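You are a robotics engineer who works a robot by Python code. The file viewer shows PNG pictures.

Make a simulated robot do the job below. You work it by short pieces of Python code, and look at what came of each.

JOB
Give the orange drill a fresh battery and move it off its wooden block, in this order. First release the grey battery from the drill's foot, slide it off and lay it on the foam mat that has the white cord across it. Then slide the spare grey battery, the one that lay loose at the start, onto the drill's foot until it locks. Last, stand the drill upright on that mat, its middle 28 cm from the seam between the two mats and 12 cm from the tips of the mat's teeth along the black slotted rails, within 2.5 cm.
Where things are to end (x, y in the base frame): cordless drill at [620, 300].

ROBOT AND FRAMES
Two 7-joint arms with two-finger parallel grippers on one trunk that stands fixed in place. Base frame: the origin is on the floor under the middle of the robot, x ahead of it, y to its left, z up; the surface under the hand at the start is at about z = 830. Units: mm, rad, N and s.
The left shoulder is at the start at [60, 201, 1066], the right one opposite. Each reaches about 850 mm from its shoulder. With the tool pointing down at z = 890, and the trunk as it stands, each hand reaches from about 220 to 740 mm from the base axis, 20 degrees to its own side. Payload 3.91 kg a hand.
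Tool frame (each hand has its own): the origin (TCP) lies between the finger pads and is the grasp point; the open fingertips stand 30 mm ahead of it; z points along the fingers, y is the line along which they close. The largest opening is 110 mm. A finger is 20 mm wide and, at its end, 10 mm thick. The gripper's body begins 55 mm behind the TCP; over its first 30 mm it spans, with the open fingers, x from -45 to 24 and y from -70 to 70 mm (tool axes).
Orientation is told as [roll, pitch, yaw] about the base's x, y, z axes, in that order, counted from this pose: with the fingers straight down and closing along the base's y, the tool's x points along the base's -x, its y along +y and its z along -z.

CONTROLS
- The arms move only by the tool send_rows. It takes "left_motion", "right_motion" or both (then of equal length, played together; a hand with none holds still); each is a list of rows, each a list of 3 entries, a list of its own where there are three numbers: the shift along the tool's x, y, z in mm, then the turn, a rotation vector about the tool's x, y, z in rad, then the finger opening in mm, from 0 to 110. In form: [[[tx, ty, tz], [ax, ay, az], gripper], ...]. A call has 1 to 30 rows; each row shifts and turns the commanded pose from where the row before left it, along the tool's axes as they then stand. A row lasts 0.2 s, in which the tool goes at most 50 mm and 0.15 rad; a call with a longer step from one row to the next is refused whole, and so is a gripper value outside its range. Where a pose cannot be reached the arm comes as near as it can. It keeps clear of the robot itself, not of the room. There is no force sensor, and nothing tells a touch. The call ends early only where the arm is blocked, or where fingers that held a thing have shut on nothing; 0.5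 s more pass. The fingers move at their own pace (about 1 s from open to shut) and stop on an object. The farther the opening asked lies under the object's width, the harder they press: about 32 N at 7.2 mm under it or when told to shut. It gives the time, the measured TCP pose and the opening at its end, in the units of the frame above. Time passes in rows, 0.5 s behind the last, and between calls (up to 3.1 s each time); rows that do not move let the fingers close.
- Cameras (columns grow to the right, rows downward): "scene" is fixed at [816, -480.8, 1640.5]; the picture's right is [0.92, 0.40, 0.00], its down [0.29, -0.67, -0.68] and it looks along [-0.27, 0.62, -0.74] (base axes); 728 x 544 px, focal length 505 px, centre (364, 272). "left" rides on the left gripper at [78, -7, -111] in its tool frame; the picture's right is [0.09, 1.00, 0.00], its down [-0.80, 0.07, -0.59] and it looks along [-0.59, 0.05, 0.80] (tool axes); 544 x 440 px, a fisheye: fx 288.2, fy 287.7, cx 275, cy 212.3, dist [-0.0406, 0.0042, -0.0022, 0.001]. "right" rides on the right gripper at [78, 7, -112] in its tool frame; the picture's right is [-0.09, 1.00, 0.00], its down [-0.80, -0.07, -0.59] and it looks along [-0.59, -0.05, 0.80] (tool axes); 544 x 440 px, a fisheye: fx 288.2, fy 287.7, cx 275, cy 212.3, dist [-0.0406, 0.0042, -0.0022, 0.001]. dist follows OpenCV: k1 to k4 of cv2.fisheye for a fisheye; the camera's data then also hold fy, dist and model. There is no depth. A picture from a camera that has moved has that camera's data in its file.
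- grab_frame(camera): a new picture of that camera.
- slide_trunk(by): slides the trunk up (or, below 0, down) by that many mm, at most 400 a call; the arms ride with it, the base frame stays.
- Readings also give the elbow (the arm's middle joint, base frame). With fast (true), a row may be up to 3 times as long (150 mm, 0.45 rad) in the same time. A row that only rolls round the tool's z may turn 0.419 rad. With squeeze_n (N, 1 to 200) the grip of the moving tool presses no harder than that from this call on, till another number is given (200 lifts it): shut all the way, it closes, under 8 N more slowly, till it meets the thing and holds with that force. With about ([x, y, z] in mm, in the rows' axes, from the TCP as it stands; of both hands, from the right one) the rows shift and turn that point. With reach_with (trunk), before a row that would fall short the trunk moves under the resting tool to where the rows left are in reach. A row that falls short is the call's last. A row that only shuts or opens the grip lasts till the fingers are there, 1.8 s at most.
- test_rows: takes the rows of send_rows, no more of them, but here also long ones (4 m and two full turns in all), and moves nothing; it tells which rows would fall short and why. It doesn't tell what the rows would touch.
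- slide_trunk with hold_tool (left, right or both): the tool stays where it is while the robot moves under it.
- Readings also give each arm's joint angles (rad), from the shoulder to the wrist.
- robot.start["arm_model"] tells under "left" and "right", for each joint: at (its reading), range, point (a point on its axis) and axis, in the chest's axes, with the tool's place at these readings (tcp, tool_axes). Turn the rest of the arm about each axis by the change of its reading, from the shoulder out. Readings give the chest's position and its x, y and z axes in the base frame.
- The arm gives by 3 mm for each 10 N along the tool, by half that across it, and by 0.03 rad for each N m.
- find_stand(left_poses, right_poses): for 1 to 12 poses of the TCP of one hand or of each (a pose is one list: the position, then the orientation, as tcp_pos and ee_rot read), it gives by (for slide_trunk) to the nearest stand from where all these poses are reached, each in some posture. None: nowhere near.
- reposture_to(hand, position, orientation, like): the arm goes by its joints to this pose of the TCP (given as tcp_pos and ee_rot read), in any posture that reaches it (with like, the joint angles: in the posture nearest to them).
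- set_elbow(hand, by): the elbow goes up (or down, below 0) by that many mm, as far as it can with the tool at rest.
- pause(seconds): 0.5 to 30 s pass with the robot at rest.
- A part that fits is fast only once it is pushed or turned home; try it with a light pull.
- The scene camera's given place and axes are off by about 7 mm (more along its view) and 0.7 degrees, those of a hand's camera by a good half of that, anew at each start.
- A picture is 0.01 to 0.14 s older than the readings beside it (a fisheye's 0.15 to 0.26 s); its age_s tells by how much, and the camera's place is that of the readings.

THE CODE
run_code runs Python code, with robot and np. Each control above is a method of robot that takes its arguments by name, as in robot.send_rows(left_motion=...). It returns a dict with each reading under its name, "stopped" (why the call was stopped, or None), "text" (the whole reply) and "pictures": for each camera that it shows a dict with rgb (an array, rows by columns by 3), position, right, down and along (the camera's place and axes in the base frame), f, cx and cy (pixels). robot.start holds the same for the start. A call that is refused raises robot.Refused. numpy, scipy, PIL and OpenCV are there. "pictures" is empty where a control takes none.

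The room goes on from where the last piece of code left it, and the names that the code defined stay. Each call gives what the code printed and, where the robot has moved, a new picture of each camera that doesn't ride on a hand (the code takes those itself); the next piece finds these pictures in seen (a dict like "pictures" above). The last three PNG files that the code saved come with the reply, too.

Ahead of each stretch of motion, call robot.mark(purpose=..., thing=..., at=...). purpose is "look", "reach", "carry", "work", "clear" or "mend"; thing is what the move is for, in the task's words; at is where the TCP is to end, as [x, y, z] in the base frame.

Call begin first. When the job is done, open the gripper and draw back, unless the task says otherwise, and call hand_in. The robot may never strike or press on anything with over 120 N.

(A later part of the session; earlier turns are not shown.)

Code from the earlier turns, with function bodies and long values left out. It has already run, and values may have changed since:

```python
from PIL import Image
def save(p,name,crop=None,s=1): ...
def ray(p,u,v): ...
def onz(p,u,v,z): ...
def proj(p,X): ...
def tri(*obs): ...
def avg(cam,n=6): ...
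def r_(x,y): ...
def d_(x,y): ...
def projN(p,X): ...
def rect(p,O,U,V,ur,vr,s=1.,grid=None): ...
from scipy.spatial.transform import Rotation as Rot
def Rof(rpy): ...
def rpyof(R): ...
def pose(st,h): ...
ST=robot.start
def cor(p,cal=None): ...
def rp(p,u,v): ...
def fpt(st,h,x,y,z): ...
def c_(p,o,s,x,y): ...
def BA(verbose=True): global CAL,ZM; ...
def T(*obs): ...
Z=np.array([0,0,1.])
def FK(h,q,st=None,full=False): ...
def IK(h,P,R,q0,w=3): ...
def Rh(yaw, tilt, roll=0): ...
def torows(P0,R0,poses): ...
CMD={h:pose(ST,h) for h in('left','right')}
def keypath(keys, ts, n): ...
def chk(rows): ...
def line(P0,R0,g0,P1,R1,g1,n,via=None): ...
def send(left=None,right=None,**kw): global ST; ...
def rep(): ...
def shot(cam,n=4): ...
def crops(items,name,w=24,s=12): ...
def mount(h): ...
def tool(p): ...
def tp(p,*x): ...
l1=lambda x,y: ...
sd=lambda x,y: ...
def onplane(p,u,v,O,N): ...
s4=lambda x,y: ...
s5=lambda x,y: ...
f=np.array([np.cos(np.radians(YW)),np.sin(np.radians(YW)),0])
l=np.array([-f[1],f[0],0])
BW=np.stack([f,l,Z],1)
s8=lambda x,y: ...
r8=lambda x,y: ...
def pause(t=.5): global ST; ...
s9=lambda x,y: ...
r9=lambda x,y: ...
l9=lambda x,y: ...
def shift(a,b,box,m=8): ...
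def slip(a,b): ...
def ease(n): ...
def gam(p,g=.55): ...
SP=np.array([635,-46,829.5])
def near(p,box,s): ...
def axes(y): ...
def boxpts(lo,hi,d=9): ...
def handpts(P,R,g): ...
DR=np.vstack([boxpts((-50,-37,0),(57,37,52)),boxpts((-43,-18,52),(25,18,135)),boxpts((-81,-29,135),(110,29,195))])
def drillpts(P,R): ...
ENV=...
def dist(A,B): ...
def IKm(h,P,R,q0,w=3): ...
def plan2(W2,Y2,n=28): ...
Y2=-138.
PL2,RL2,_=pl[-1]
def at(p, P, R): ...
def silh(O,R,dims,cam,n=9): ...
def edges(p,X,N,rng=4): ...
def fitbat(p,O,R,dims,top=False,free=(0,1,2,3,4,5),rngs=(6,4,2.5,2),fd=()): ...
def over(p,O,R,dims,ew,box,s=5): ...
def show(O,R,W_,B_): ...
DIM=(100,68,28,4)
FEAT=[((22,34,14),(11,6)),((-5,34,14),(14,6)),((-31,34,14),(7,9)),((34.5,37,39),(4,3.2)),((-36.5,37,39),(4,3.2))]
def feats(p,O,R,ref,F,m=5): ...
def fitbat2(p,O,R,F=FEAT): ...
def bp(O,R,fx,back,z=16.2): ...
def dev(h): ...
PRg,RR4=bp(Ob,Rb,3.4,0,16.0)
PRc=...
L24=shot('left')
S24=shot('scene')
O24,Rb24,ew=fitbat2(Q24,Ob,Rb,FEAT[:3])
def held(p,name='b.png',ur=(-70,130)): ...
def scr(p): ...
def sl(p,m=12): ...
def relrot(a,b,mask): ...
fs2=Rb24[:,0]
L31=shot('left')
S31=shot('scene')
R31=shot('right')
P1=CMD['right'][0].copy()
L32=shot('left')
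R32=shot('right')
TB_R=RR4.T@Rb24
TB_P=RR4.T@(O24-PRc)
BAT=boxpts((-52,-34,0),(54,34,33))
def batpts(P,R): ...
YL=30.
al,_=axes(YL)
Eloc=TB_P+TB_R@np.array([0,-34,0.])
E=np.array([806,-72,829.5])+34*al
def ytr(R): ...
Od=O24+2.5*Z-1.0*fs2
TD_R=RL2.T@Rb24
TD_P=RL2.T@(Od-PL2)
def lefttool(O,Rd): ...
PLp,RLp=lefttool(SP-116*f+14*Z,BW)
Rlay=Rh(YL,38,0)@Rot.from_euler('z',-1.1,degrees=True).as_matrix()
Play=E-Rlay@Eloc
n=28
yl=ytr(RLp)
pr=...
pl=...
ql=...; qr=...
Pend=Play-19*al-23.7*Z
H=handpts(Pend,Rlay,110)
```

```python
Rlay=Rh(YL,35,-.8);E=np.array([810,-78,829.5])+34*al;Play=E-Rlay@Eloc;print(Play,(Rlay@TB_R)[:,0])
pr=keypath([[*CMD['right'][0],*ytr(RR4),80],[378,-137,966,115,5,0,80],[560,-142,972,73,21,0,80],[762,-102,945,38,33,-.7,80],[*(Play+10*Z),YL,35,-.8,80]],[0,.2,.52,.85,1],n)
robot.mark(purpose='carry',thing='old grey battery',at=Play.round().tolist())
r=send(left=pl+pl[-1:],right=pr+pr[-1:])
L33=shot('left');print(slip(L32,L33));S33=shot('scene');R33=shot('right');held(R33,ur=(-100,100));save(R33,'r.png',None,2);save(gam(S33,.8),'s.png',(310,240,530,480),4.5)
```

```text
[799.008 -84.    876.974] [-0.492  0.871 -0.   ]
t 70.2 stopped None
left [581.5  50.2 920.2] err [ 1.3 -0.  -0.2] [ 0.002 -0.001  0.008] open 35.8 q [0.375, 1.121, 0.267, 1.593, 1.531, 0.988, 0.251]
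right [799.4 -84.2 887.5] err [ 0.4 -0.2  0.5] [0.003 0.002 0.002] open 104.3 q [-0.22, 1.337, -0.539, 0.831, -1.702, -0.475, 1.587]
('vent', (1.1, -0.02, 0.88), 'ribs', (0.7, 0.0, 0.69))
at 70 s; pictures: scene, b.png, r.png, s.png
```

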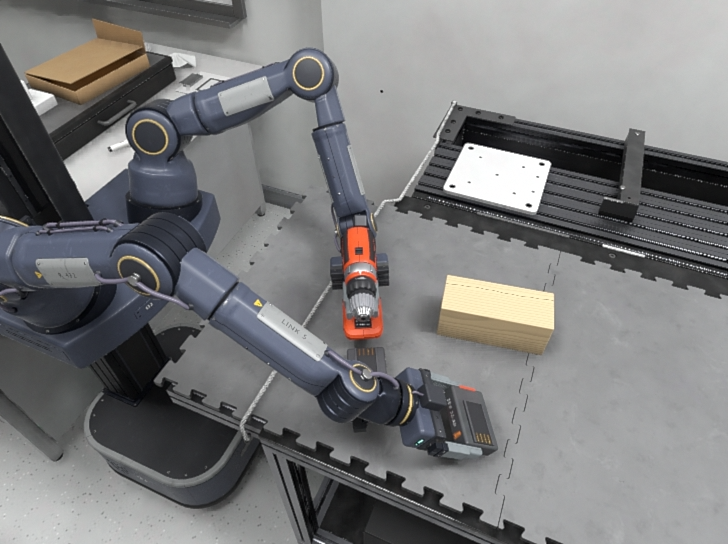

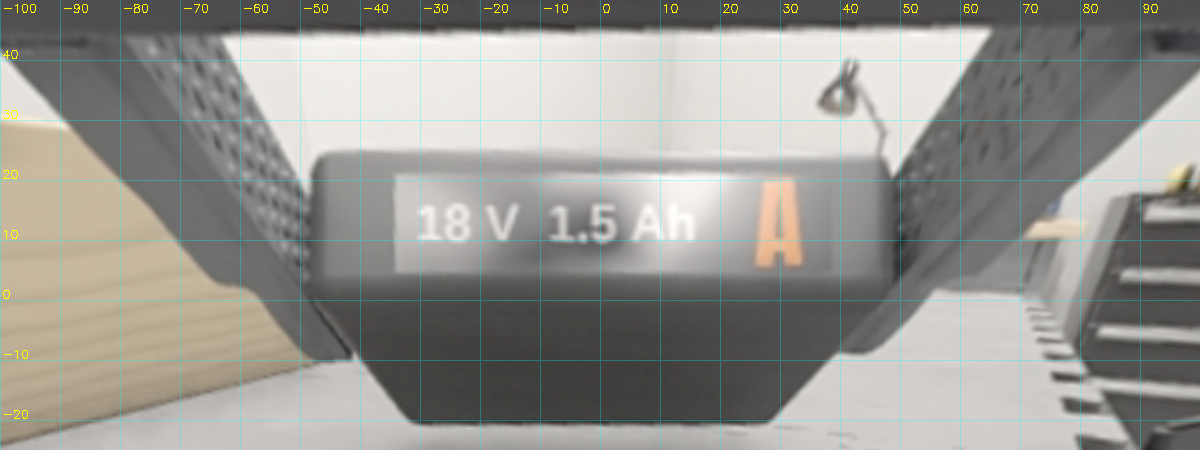

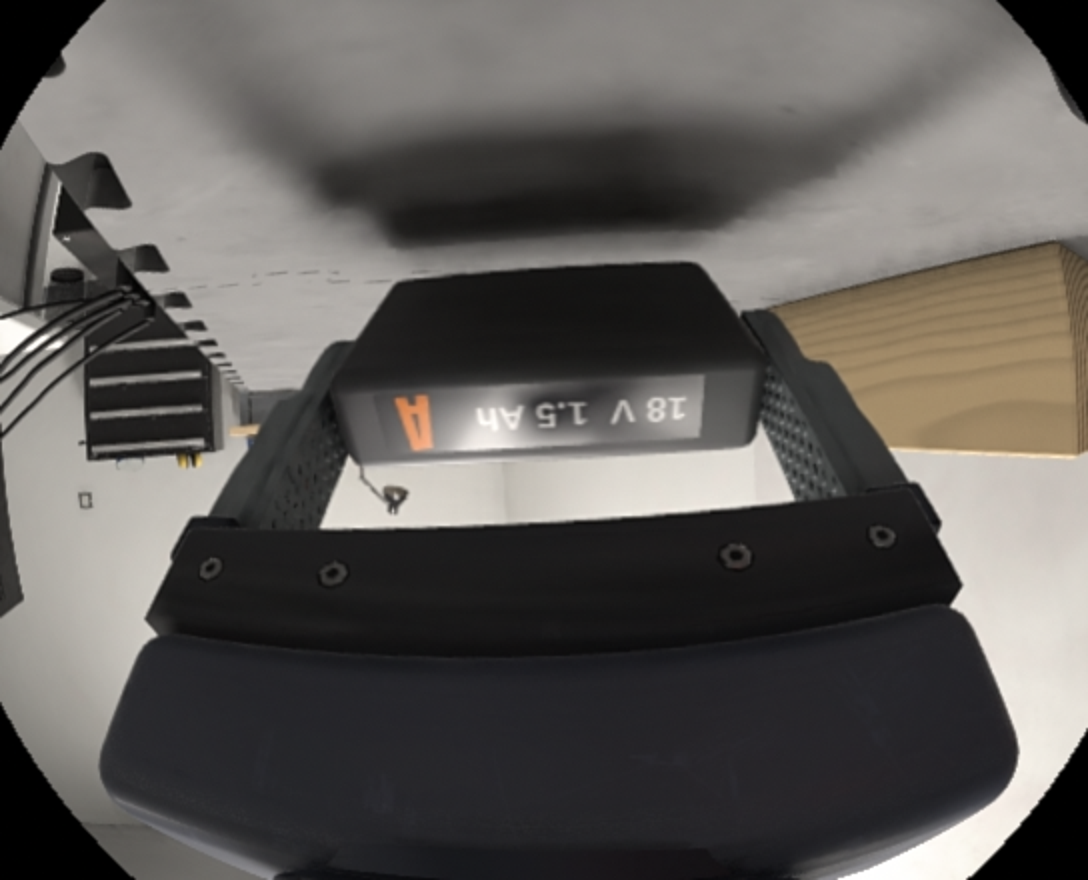

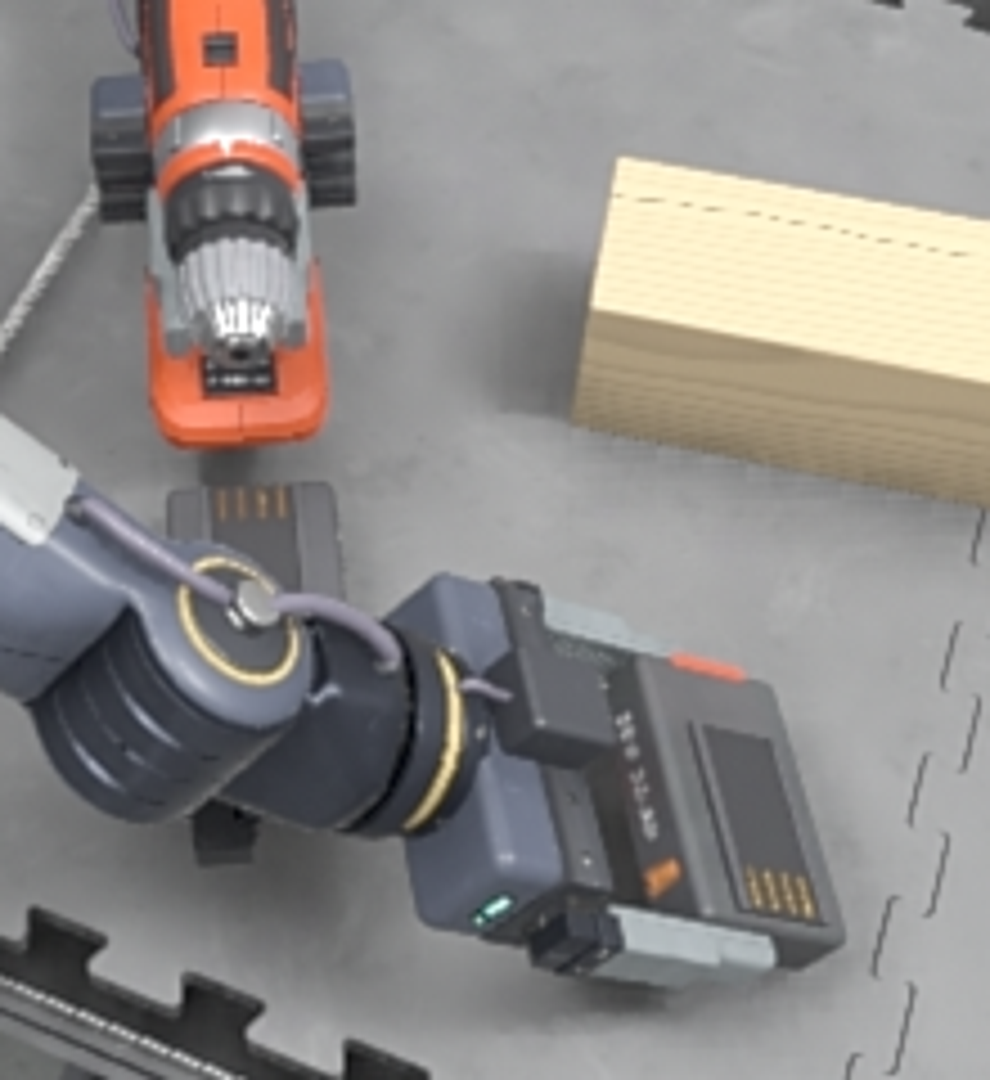

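```python
def arc(th): a=np.radians(th);return np.array([47*np.cos(a)-18*np.sin(a),47*np.sin(a)+18*np.cos(a)])
ps=[(Play+6*Z,Rlay,80),(Play+2*Z,Rlay,80)]
for th in(31,27,22,17,12,7,3):
    d=arc(th)-arc(32);ps.append((Play-d[0]*al+d[1]*Z,Rlay,80))
robot.mark(purpose='carry',thing='old grey battery',at=ps[-1][0].round().tolist())
r=send(right=ps)
S34=shot('scene');R34=shot('right');save(gam(S34,.8),'s.png',(390,350,530,480),7)
Image.fromarray(np.uint8(gam(R34)['rgb'])).crop((100,40,450,270)).resize((1225,805),Image.BICUBIC).rotate(180).save('r.png')
```

```text
t 72.3 stopped None
left [581.9  50.6 920.2] err [ 1.7  0.4 -0.2] [ 0.002 -0.001  0.007] open 35.8 q [0.374, 1.122, 0.267, 1.588, 1.529, 0.988, 0.258]
right [786.8 -93.2 862.1] err [ 1.4 -1.4  4.9] [-0.    -0.017 -0.001] open 104.4 q [-0.168, 1.326, -0.431, 0.915, -1.555, -0.419, 1.316]
at 72 s; pictures: scene, s.png, r.png
```

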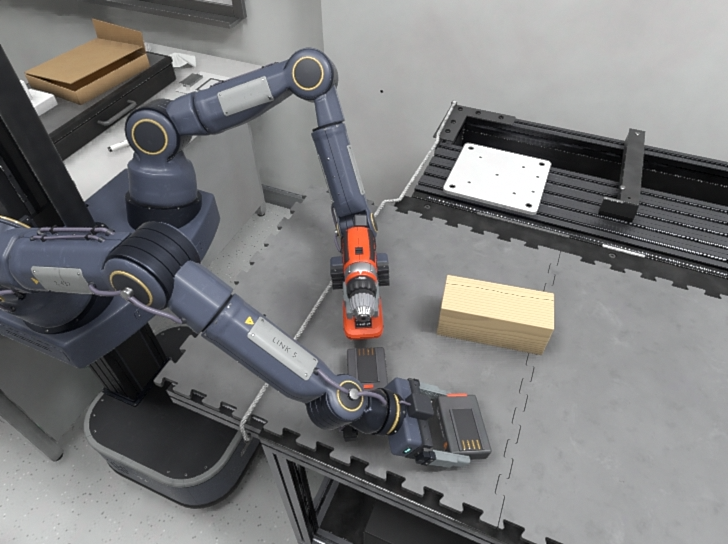

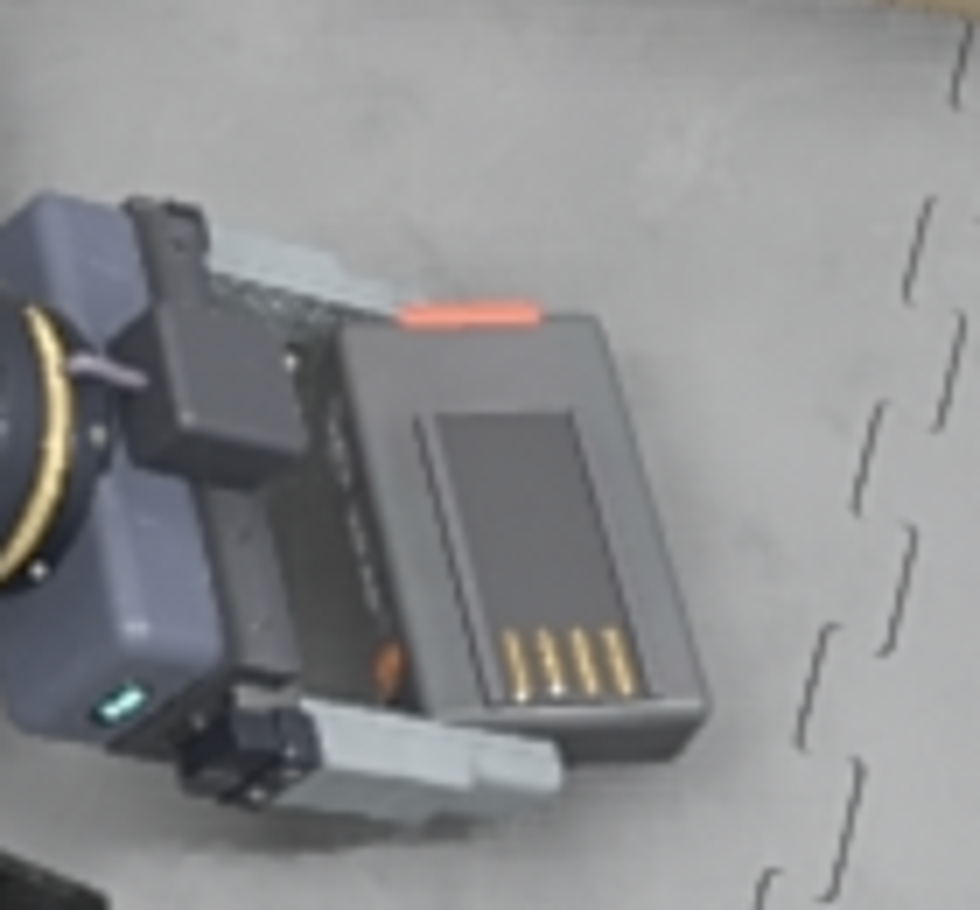

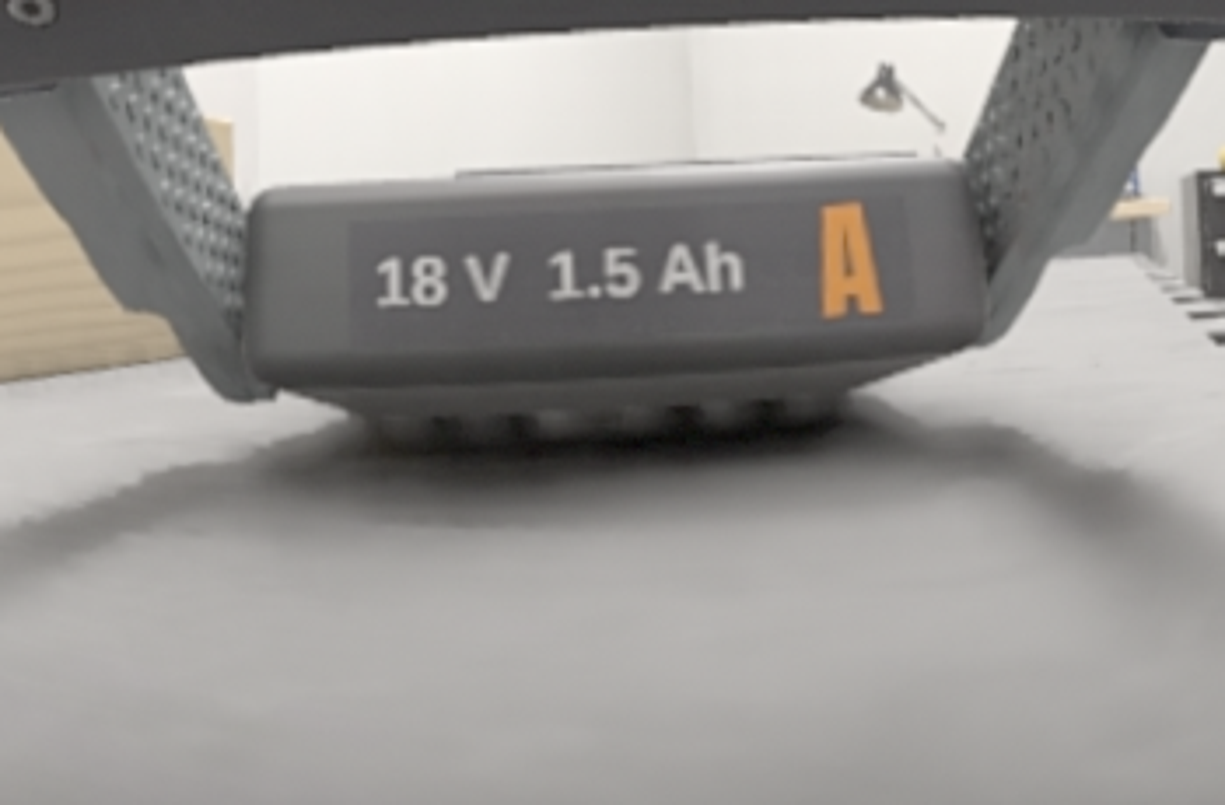

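```python
P1=CMD['right'][0].copy();yy=Rlay[:,1]
r=send(right=[(P1,Rlay,101),(P1-.5*al,Rlay,101),(P1-al-.3*Z,Rlay,101),(P1-al+.5*yy,Rlay,110),(P1-al+1.4*yy,Rlay,110),(P1-al+2.1*yy+.5*Z,Rlay,110)])
S35=shot('scene');R35=shot('right');save(gam(S35,.8),'s.png',(390,350,530,480),7)
Image.fromarray(np.uint8(gam(R35)['rgb'])).crop((100,40,450,270)).resize((1225,805),Image.BICUBIC).rotate(180).save('r.png')
```

```text
t 74.0 stopped None
left [581.6  50.5 920.6] err [1.4 0.3 0.2] [ 0.002 -0.001  0.005] open 35.8 q [0.375, 1.119, 0.267, 1.592, 1.529, 0.988, 0.255]
right [782.6 -91.1 859.7] err [-0.9 -0.6  2. ] [-0.004 -0.004 -0.006] open 110.0 q [-0.178, 1.325, -0.44, 0.929, -1.566, -0.415, 1.337]
at 74 s; pictures: scene, s.png, r.png
```

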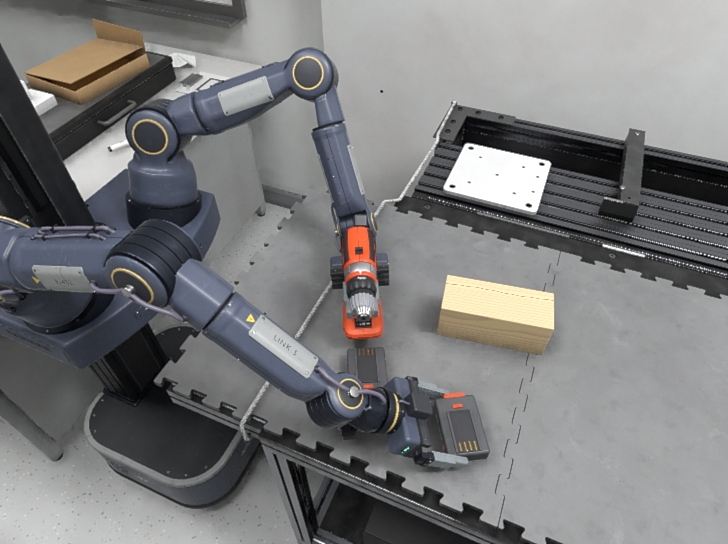

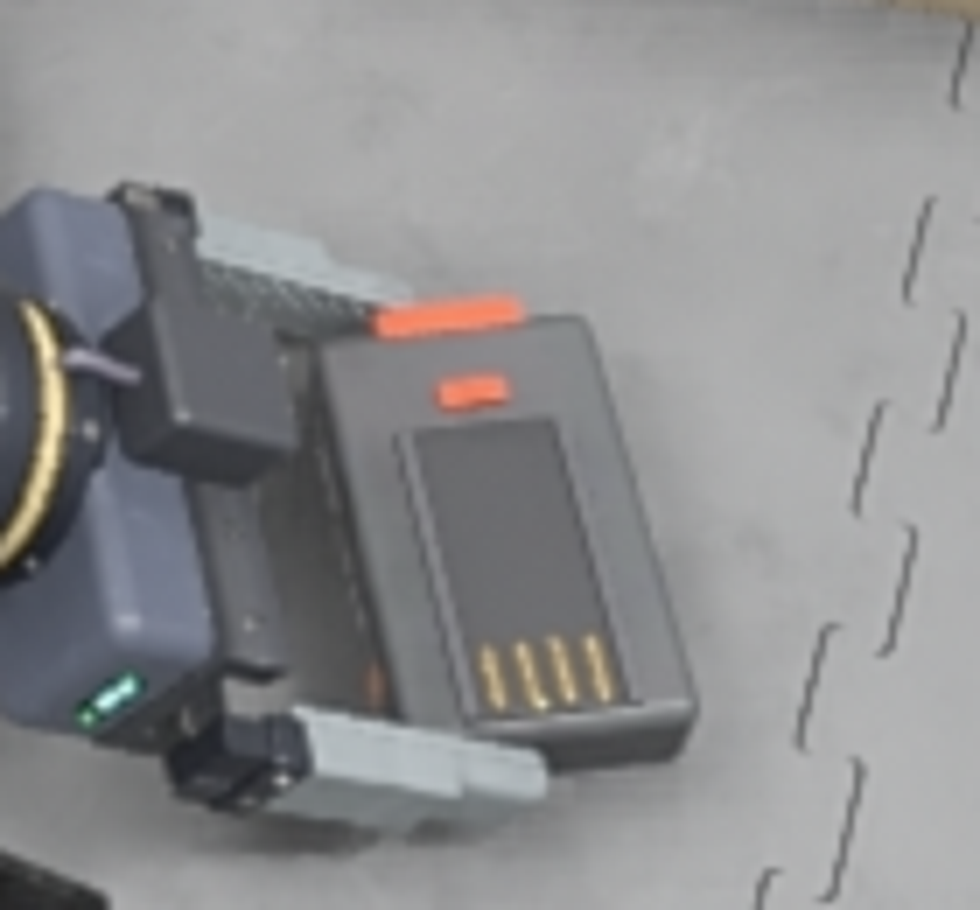

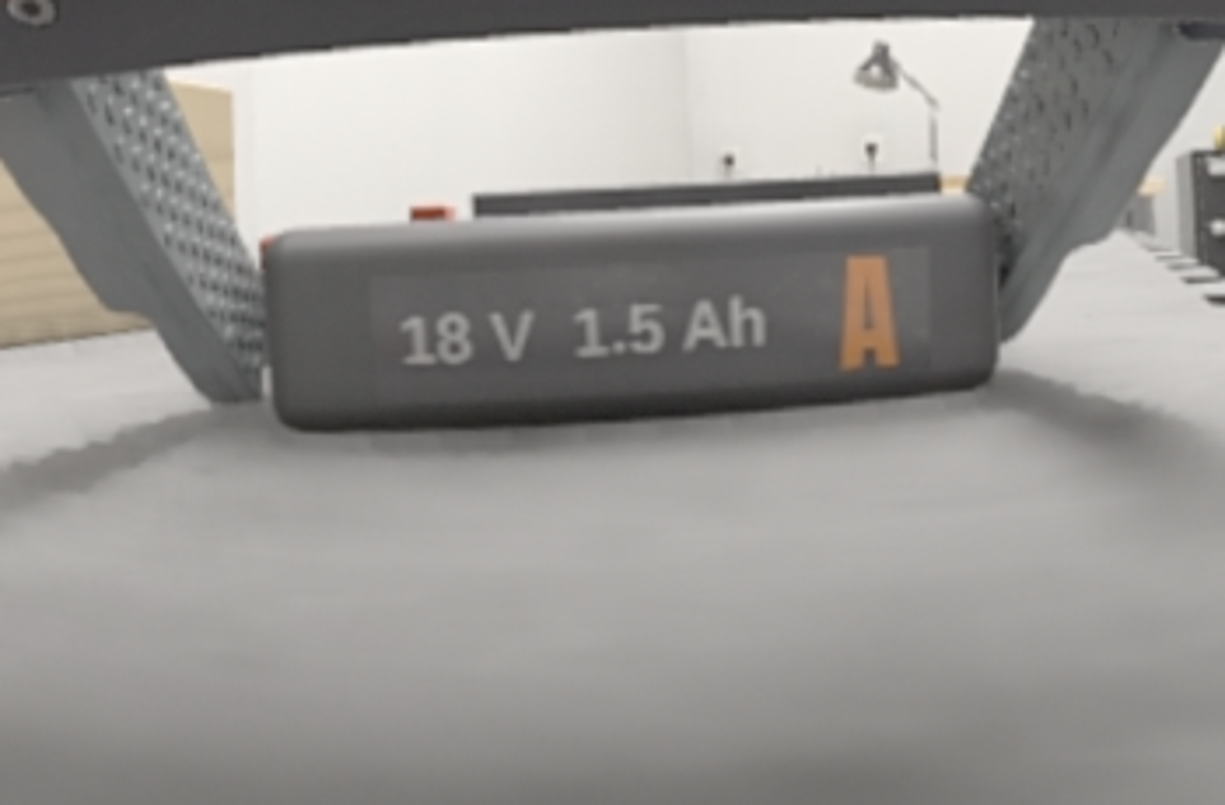

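```python
Q35=cor(at(R35,*CMD['right']));fo,lo=axes(YL+90);Bo=np.stack([fo,lo,Z],1)
O,R,ew=fitbat2(Q35,E-35*al,Bo,FEAT[:3]);print('old',O,show(O,R,E-35*al,Bo))
RS=Rh(27,37,0);PS=SP-55.9*l+28.3*Z;PSa=PS-24*RS[:,2]
P1=CMD['right'][0].copy()
pr=keypath([[*P1,YL,35,-.8,110],[*(P1-42*Rlay[:,2]+8*Z),YL,35,-.8,110],[*(SP+88*f-30*l+76*Z),28,36,0,110],[*(SP+22*f-88*l+62*Z),27,37,0,110],[*PSa,27,37,0,110]],[0,.24,.55,.82,1],15)
Dp=lambda:(CMD['left'][0]+CMD['left'][1]@TD_P+DR[DR[:,2]>27]@(CMD['left'][1]@TD_R).T)
print([(dist(handpts(*b),Dp()),dist(handpts(*b),ENV),dist(handpts(*b),handpts(*CMD['left'],36))) for b in pr],chk(torows(*CMD['right'],pr)))
t=robot.test_rows(right_motion=torows(*CMD['right'],pr+[(PS,RS,110)]))['text'];print(t)
if t.startswith('every') and min(dist(handpts(*b),Dp()) for b in pr)>12 and min(dist(handpts(*b),ENV) for b in pr[1:])>8:
    robot.mark(purpose='reach',thing='spare grey battery',at=PS.round().tolist())
    r=send(right=pr+pr[-1:]*2)
    S36=shot('scene');R36=shot('right');L36=shot('left');print(slip(L32,L36))
    save(gam(S36,.8),'s.png',(310,290,420,420),8)
    Image.fromarray(np.uint8(gam(R36,.7)['rgb'])).crop((0,0,544,290)).resize((1360,725),Image.BICUBIC).rotate(180).save('r.png')
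```

```text
nfeat 3 res 0.38
old [811.83  -77.593 831.398] (array([-0.56, -2.79,  1.9 ]), array([-2.32,  0.13, -0.97]))
[(66, 14, 126), (63, 17, 125), (61, 23, 124), (59, 31, 122), (58, 32, 120), (54, 22, 116), (49, 16, 109), (49, 17, 99), (56, 16, 79), (33, 29, 58), (25, 31, 48), (18, 25, 45), (14, 19, 43), (14, 14, 43), (15, 11, 43)] (np.float64(38.075145886554076), np.float64(0.01915133222399336))
every row is in reach
t 77.9 stopped None
left [581.6  50.7 920.5] err [1.4 0.5 0.1] [ 0.002 -0.001  0.004] open 35.8 q [0.363, 1.117, 0.251, 1.59, 1.539, 1.0, 0.257]
right [567.5 -80.3 873.4] err [-0.6 -0.2  1.2] [0.001 0.002 0.002] open 110.0 q [-0.492, 0.979, -0.553, 1.937, -0.557, -0.646, 0.347]
('vent', (1.32, -0.1, 0.89), 'ribs', (0.83, -0.09, 0.68))
at 78 s; pictures: scene, s.png, r.png
```

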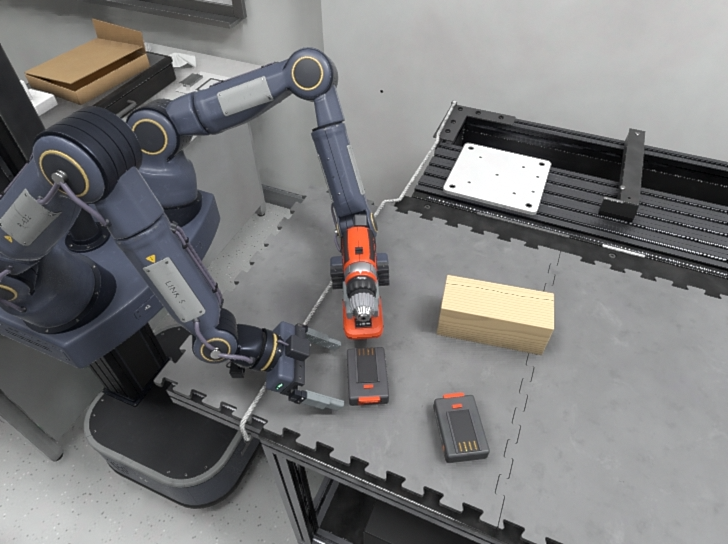

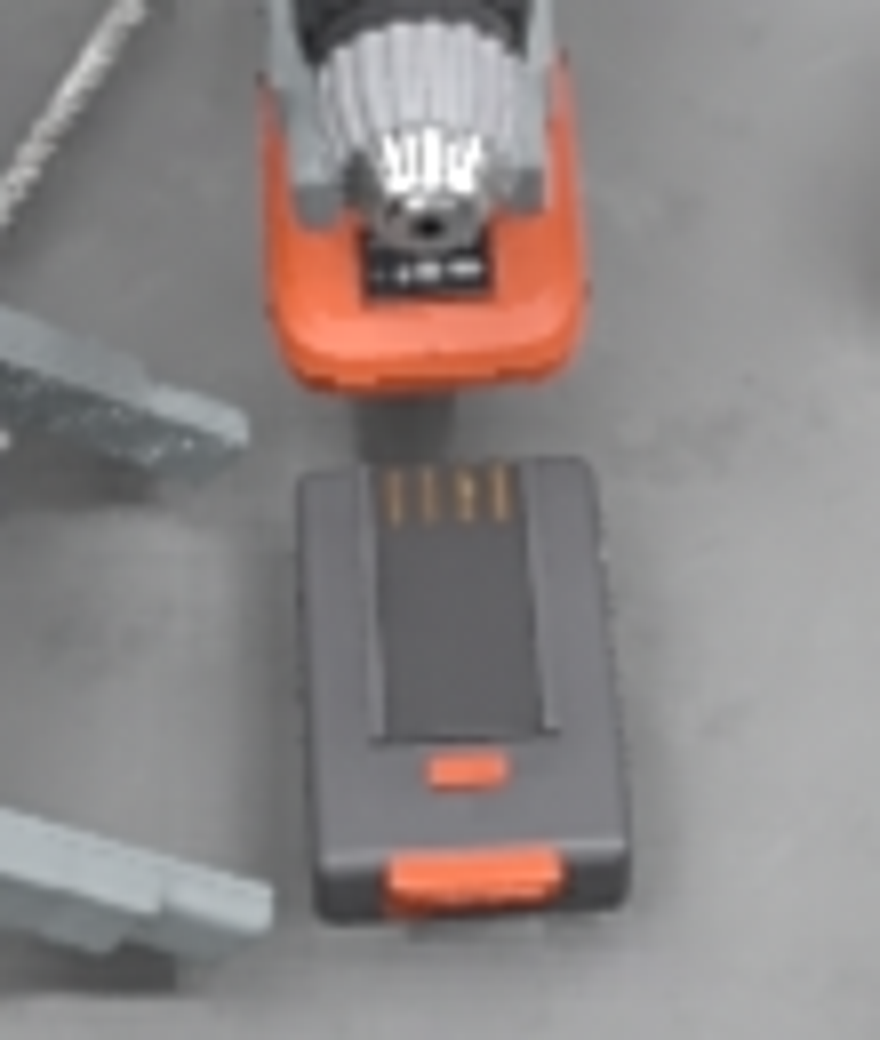

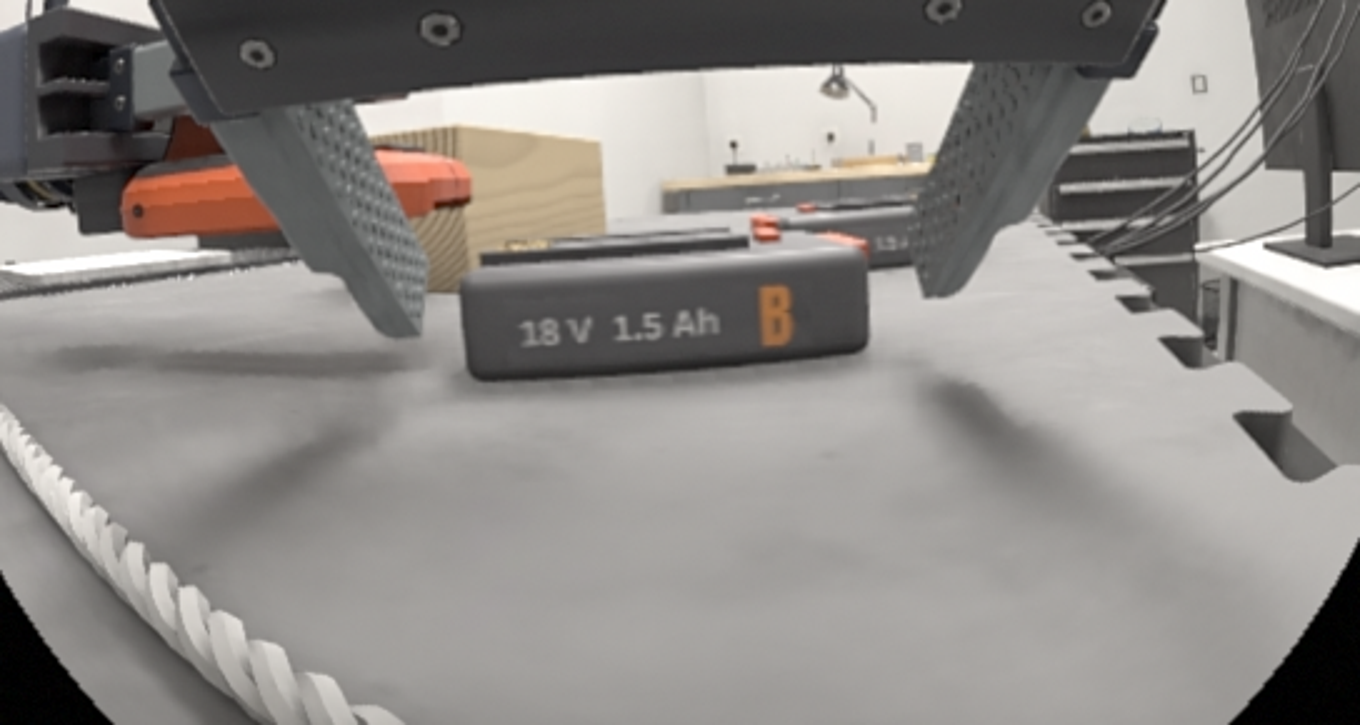

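```python
Q36=cor(at(R36,*CMD['right']));print('cam',(Q36['position']-SP)@BW)
O,R,d,e,ew=fitbat(Q36,SP,BW,DIM,free=(0,1,2,4,5));print('spare R',show(O,R,SP,BW),e)
im1=over(Q36,O,R,d,ew,(170,110,380,220),5)[::-1,::-1]
Os,Rs,d,e,ew=fitbat(cor(S36),SP,BW,DIM,top=True,free=(0,1,5),fd=(0,1),rngs=(3,2,1.5));print('spare S',show(Os,Rs,SP,BW),d,e)
a=rect(gam(Q36),SP-35*l,f,Z,(-190,70),(-10,80),5.5,10)
b=rect(gam(Q36),SP,f,Z,(-190,70),(-10,80),5.5,10)
Image.fromarray(np.vstack([a,b])).save('a.png')
Image.fromarray(np.hstack([rect(gam(cor(S36),.8),SP+z*Z,l,-f,(-70,50),(-70,170),4.2,10) for z in(24,31,52)])).save('b.png')
Image.fromarray(np.uint8(gam(R36,.7)['rgb'])).crop((310,170,410,240)).resize((1200,840),Image.BICUBIC).rotate(180).save('r.png')
```

```text
cam [  -7.368 -205.21    45.722]
spare R (array([-2.13, -6.11,  1.08]), array([0.  , 0.78, 2.94])) 0.042811904215861
spare S (array([-3.11,  1.18,  0.  ]), array([ 0.  ,  0.  , -0.04])) [98.881 67.846 28.     4.   ] 0.11309061179851047
at 78 s; pictures: a.png, b.png, r.png
```

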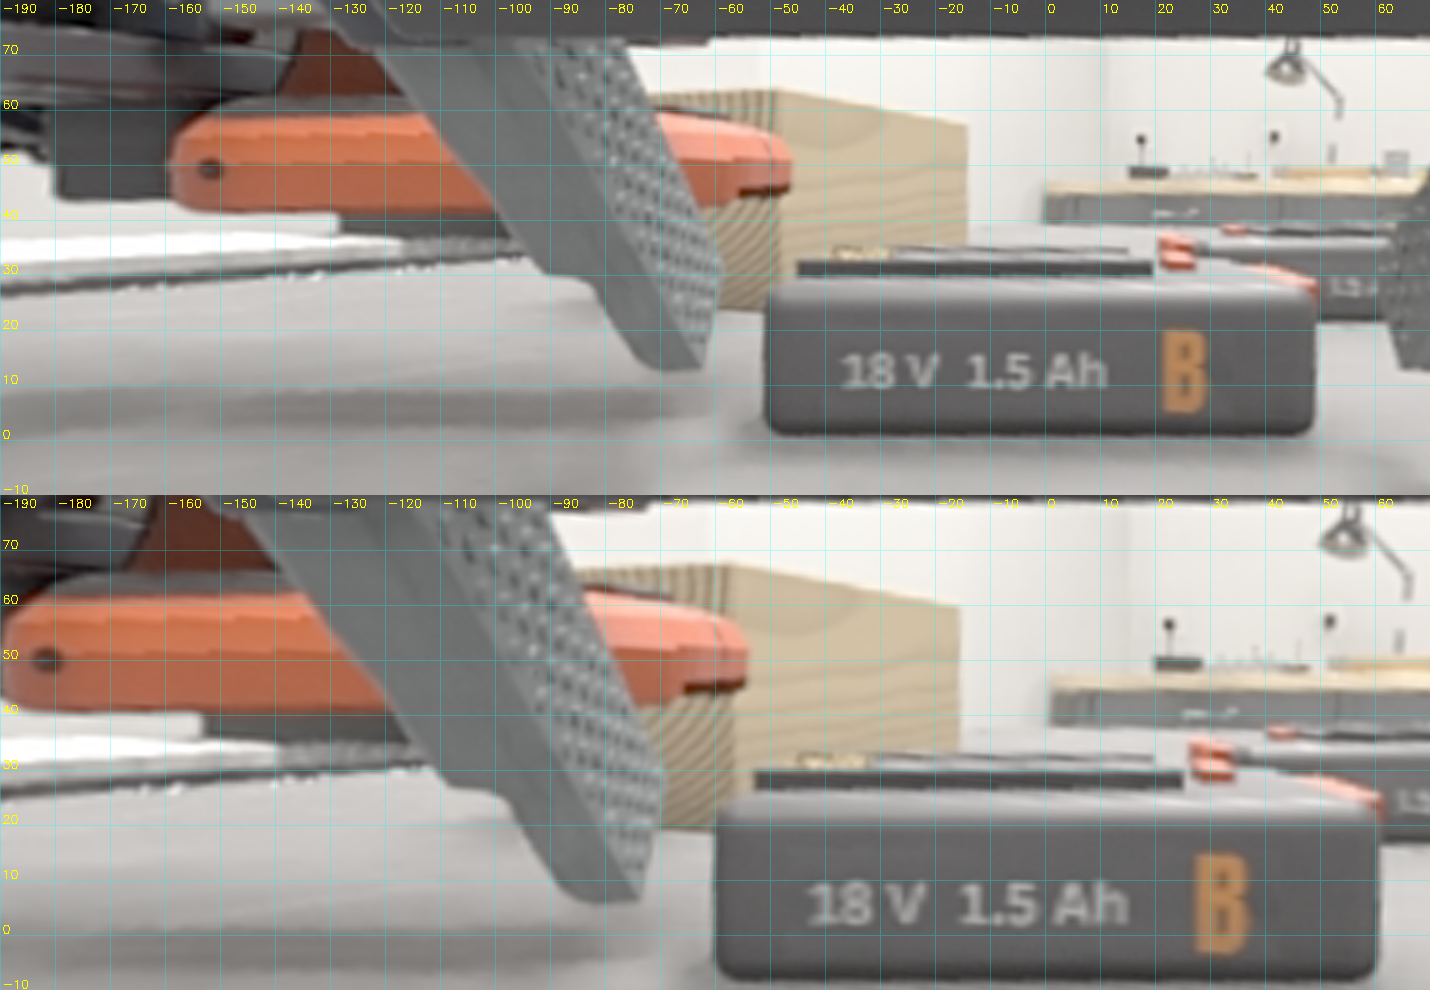

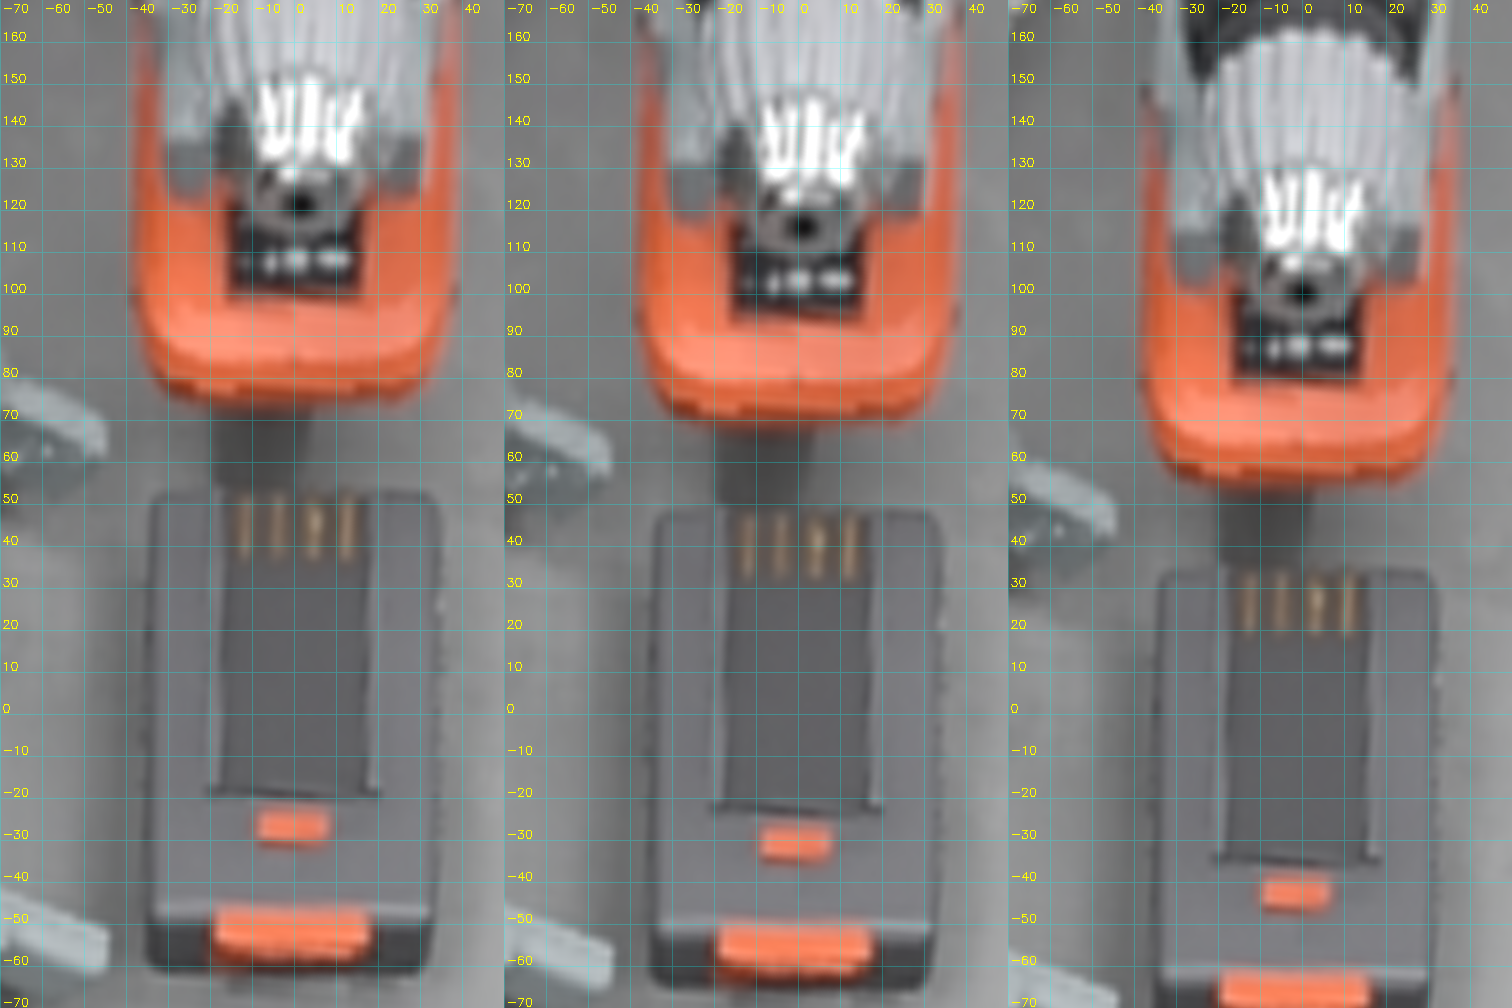

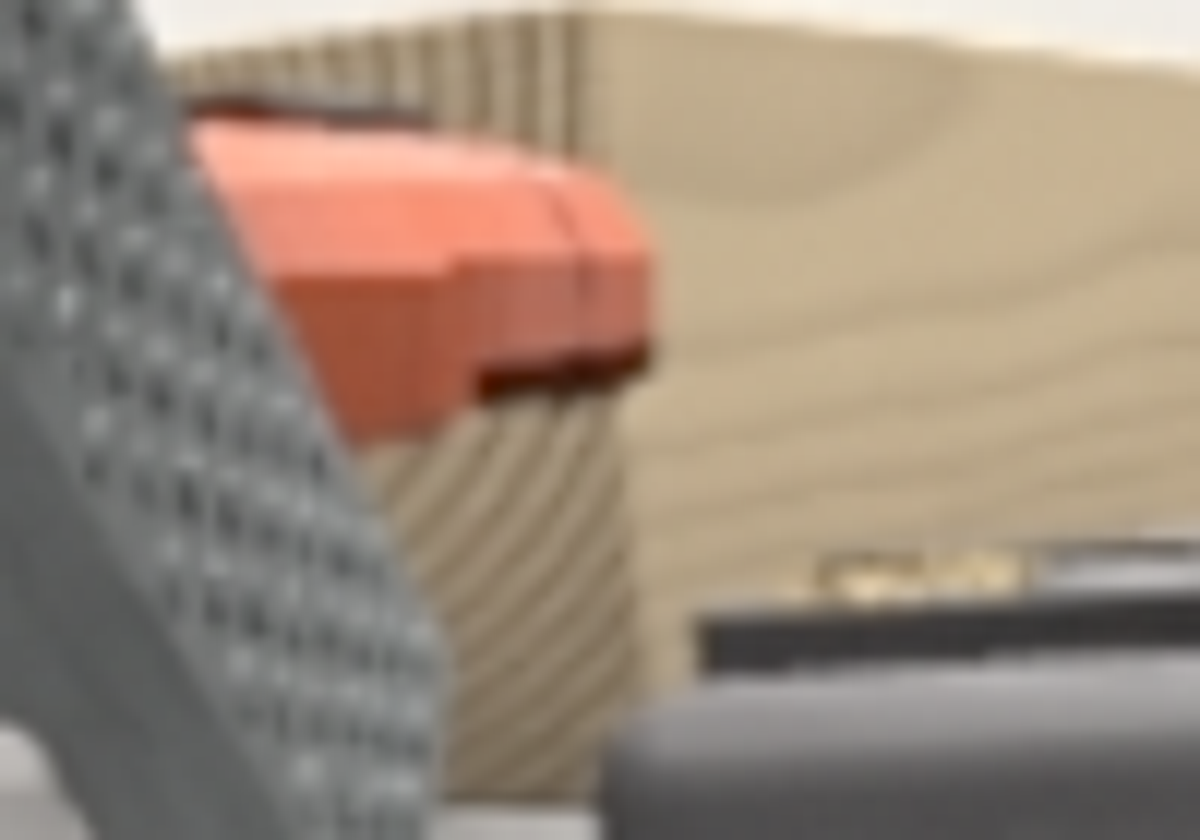

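```python
def adj(dp=(0,0,0),dr=(0,0,0),PR=None):
    P,R=PR or CMD['left'];c=P+R@(TD_P+TD_R@np.array([0,0,29.]));dR=Rot.from_rotvec(BW@np.array(dr,float),degrees=True).as_matrix()
    return c+BW@np.array(dp,float)+dR@(P-c),dR@R
PLe,RLe=adj((3,2.0,-11.6),(-1.6,.75,.5))
RS=Rh(26.7,37,0);PS=SP-1.0*f-55.9*l+28.6*Z
pr=line(*CMD['right'],110,PS,RS,110,5)+[(PS,RS,80)]*4
pl=line(*CMD['left'],0,PLe,RLe,0,5)+[(PLe,RLe,0)]*4
robot.mark(purpose='reach',thing='spare grey battery',at=PS.round().tolist())
r=send(left=pl,right=pr)
def look():
    global Sx,Rx,Lx,Qx
    Sx=shot('scene',6);Rx=shot('right');Lx=shot('left');print(slip(L36,Lx));Qx=cor(at(Rx,*CMD['right']))
    Image.fromarray(rect(gam(Qx),SP-35*l,f,Z,(-170,70),(-10,70),6,10)).save('a.png')
    Image.fromarray(np.hstack([rect(gam(cor(Sx),.8),SP+z*Z,l,-f,(-70,50),(-70,160),4.6,10) for z in(31,39)])).save('b.png')
look();S37,R37,L37=Sx,Rx,Lx;print((Qx['position']-SP)@BW,'spare moved',shift(S36,S37,(352,345,392,408)))
```

```text
t 80.8 stopped None
left [585.4  47.6 908.7] err [ 0.5 -0.9 -0.1] [ 0.005 -0.002  0.005] open 35.8 q [0.36, 1.145, 0.246, 1.566, 1.543, 0.988, 0.278]
right [583.8 -70.2 859.3] err [-0.9  0.3  1.2] [-0.     0.003 -0.   ] open 103.5 q [-0.482, 1.04, -0.534, 1.862, -0.532, -0.625, 0.356]
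('vent', (0.13, -0.03, 0.99), 'ribs', (-0.05, -0.0, 0.95))
[  -9.049 -186.003   31.578] spare moved (0.23, 0.03, 0.93)
at 81 s; pictures: scene, a.png, b.png
```

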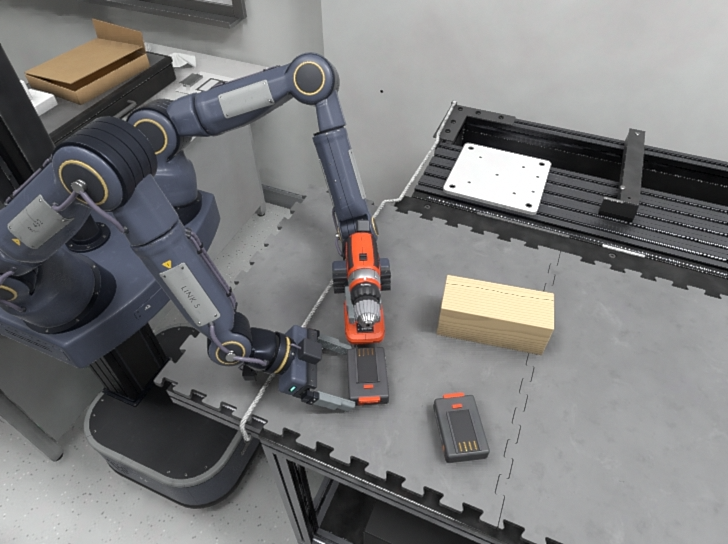

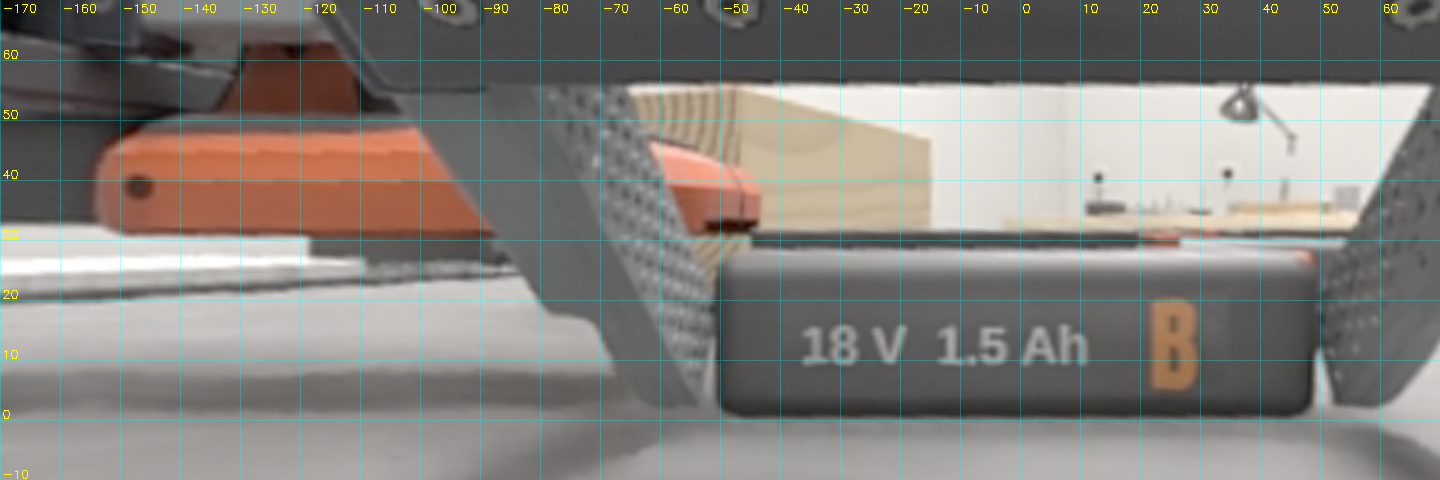

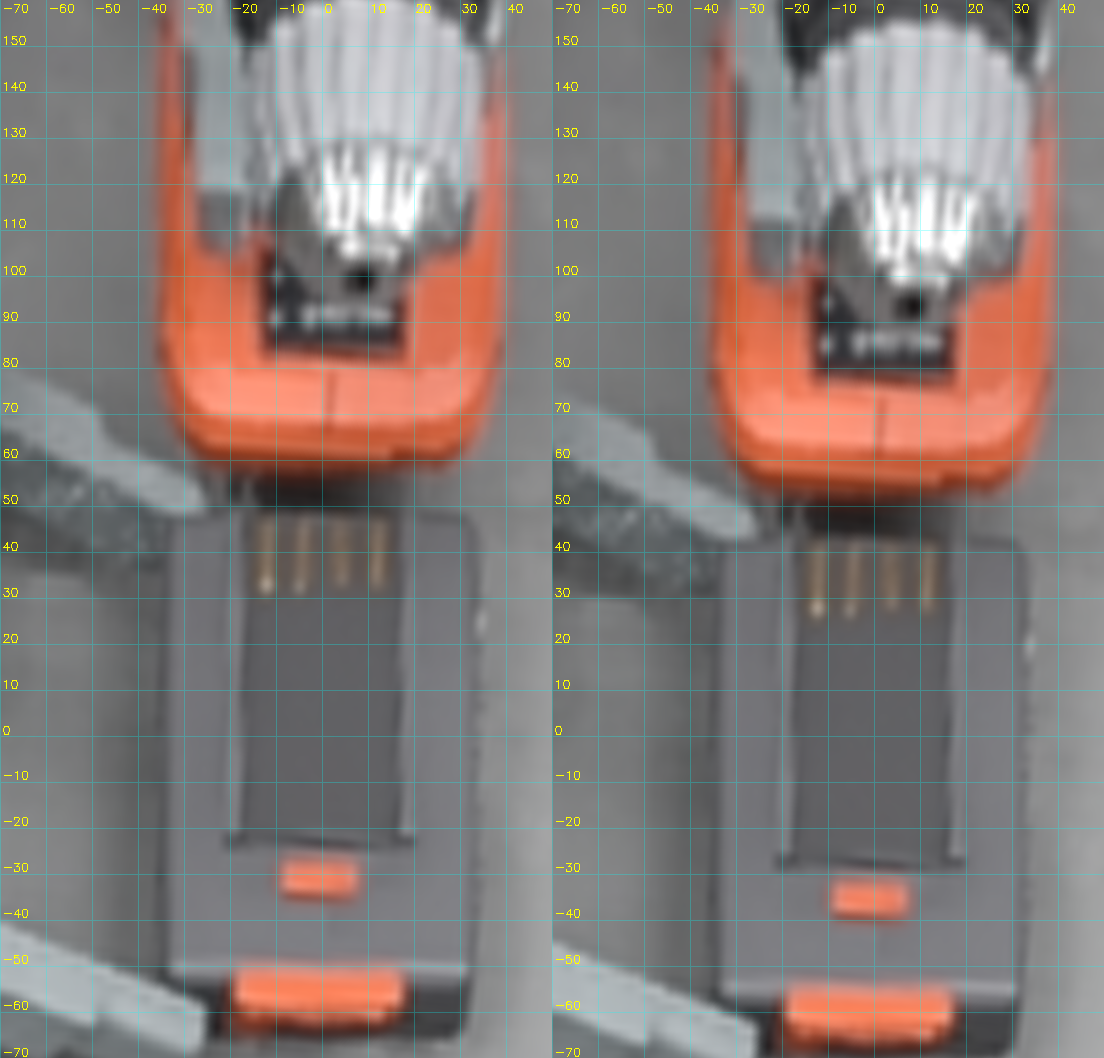

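```python
BASE=adj((0,-1.3,-1.1),(0.1,0,.1));fi=axes(-63.35)[0]
def ins(s,dz=0,dl=0): return BASE[0]+s*fi+dz*Z+dl*l,BASE[1],0
robot.mark(purpose='work',thing='spare grey battery onto the drill\'s foot',at=ins(108)[0].round().tolist())
r=send(left=[ins(s) for s in(1,3,7,12,17,21,23)])
look();S38,R38,L38=Sx,Rx,Lx;print('spare moved',shift(S37,Sx,(352,378,392,408)))
```

```text
t 82.6 stopped None
left [594.8  28.  908.1] err [0.8 0.7 0.4] [0.002 0.002 0.004] open 35.8 q [0.323, 1.178, 0.264, 1.529, 1.569, 0.955, 0.272]
right [583.8 -70.2 859.3] err [-0.9  0.3  1.2] [-0.     0.003 -0.   ] open 103.5 q [-0.482, 1.04, -0.534, 1.862, -0.532, -0.625, 0.356]
('vent', (0.08, -0.03, 0.99), 'ribs', (0.03, -0.03, 0.94))
spare moved (0.0, -0.01, 1.0)
at 83 s; pictures: scene, a.png, b.png
```

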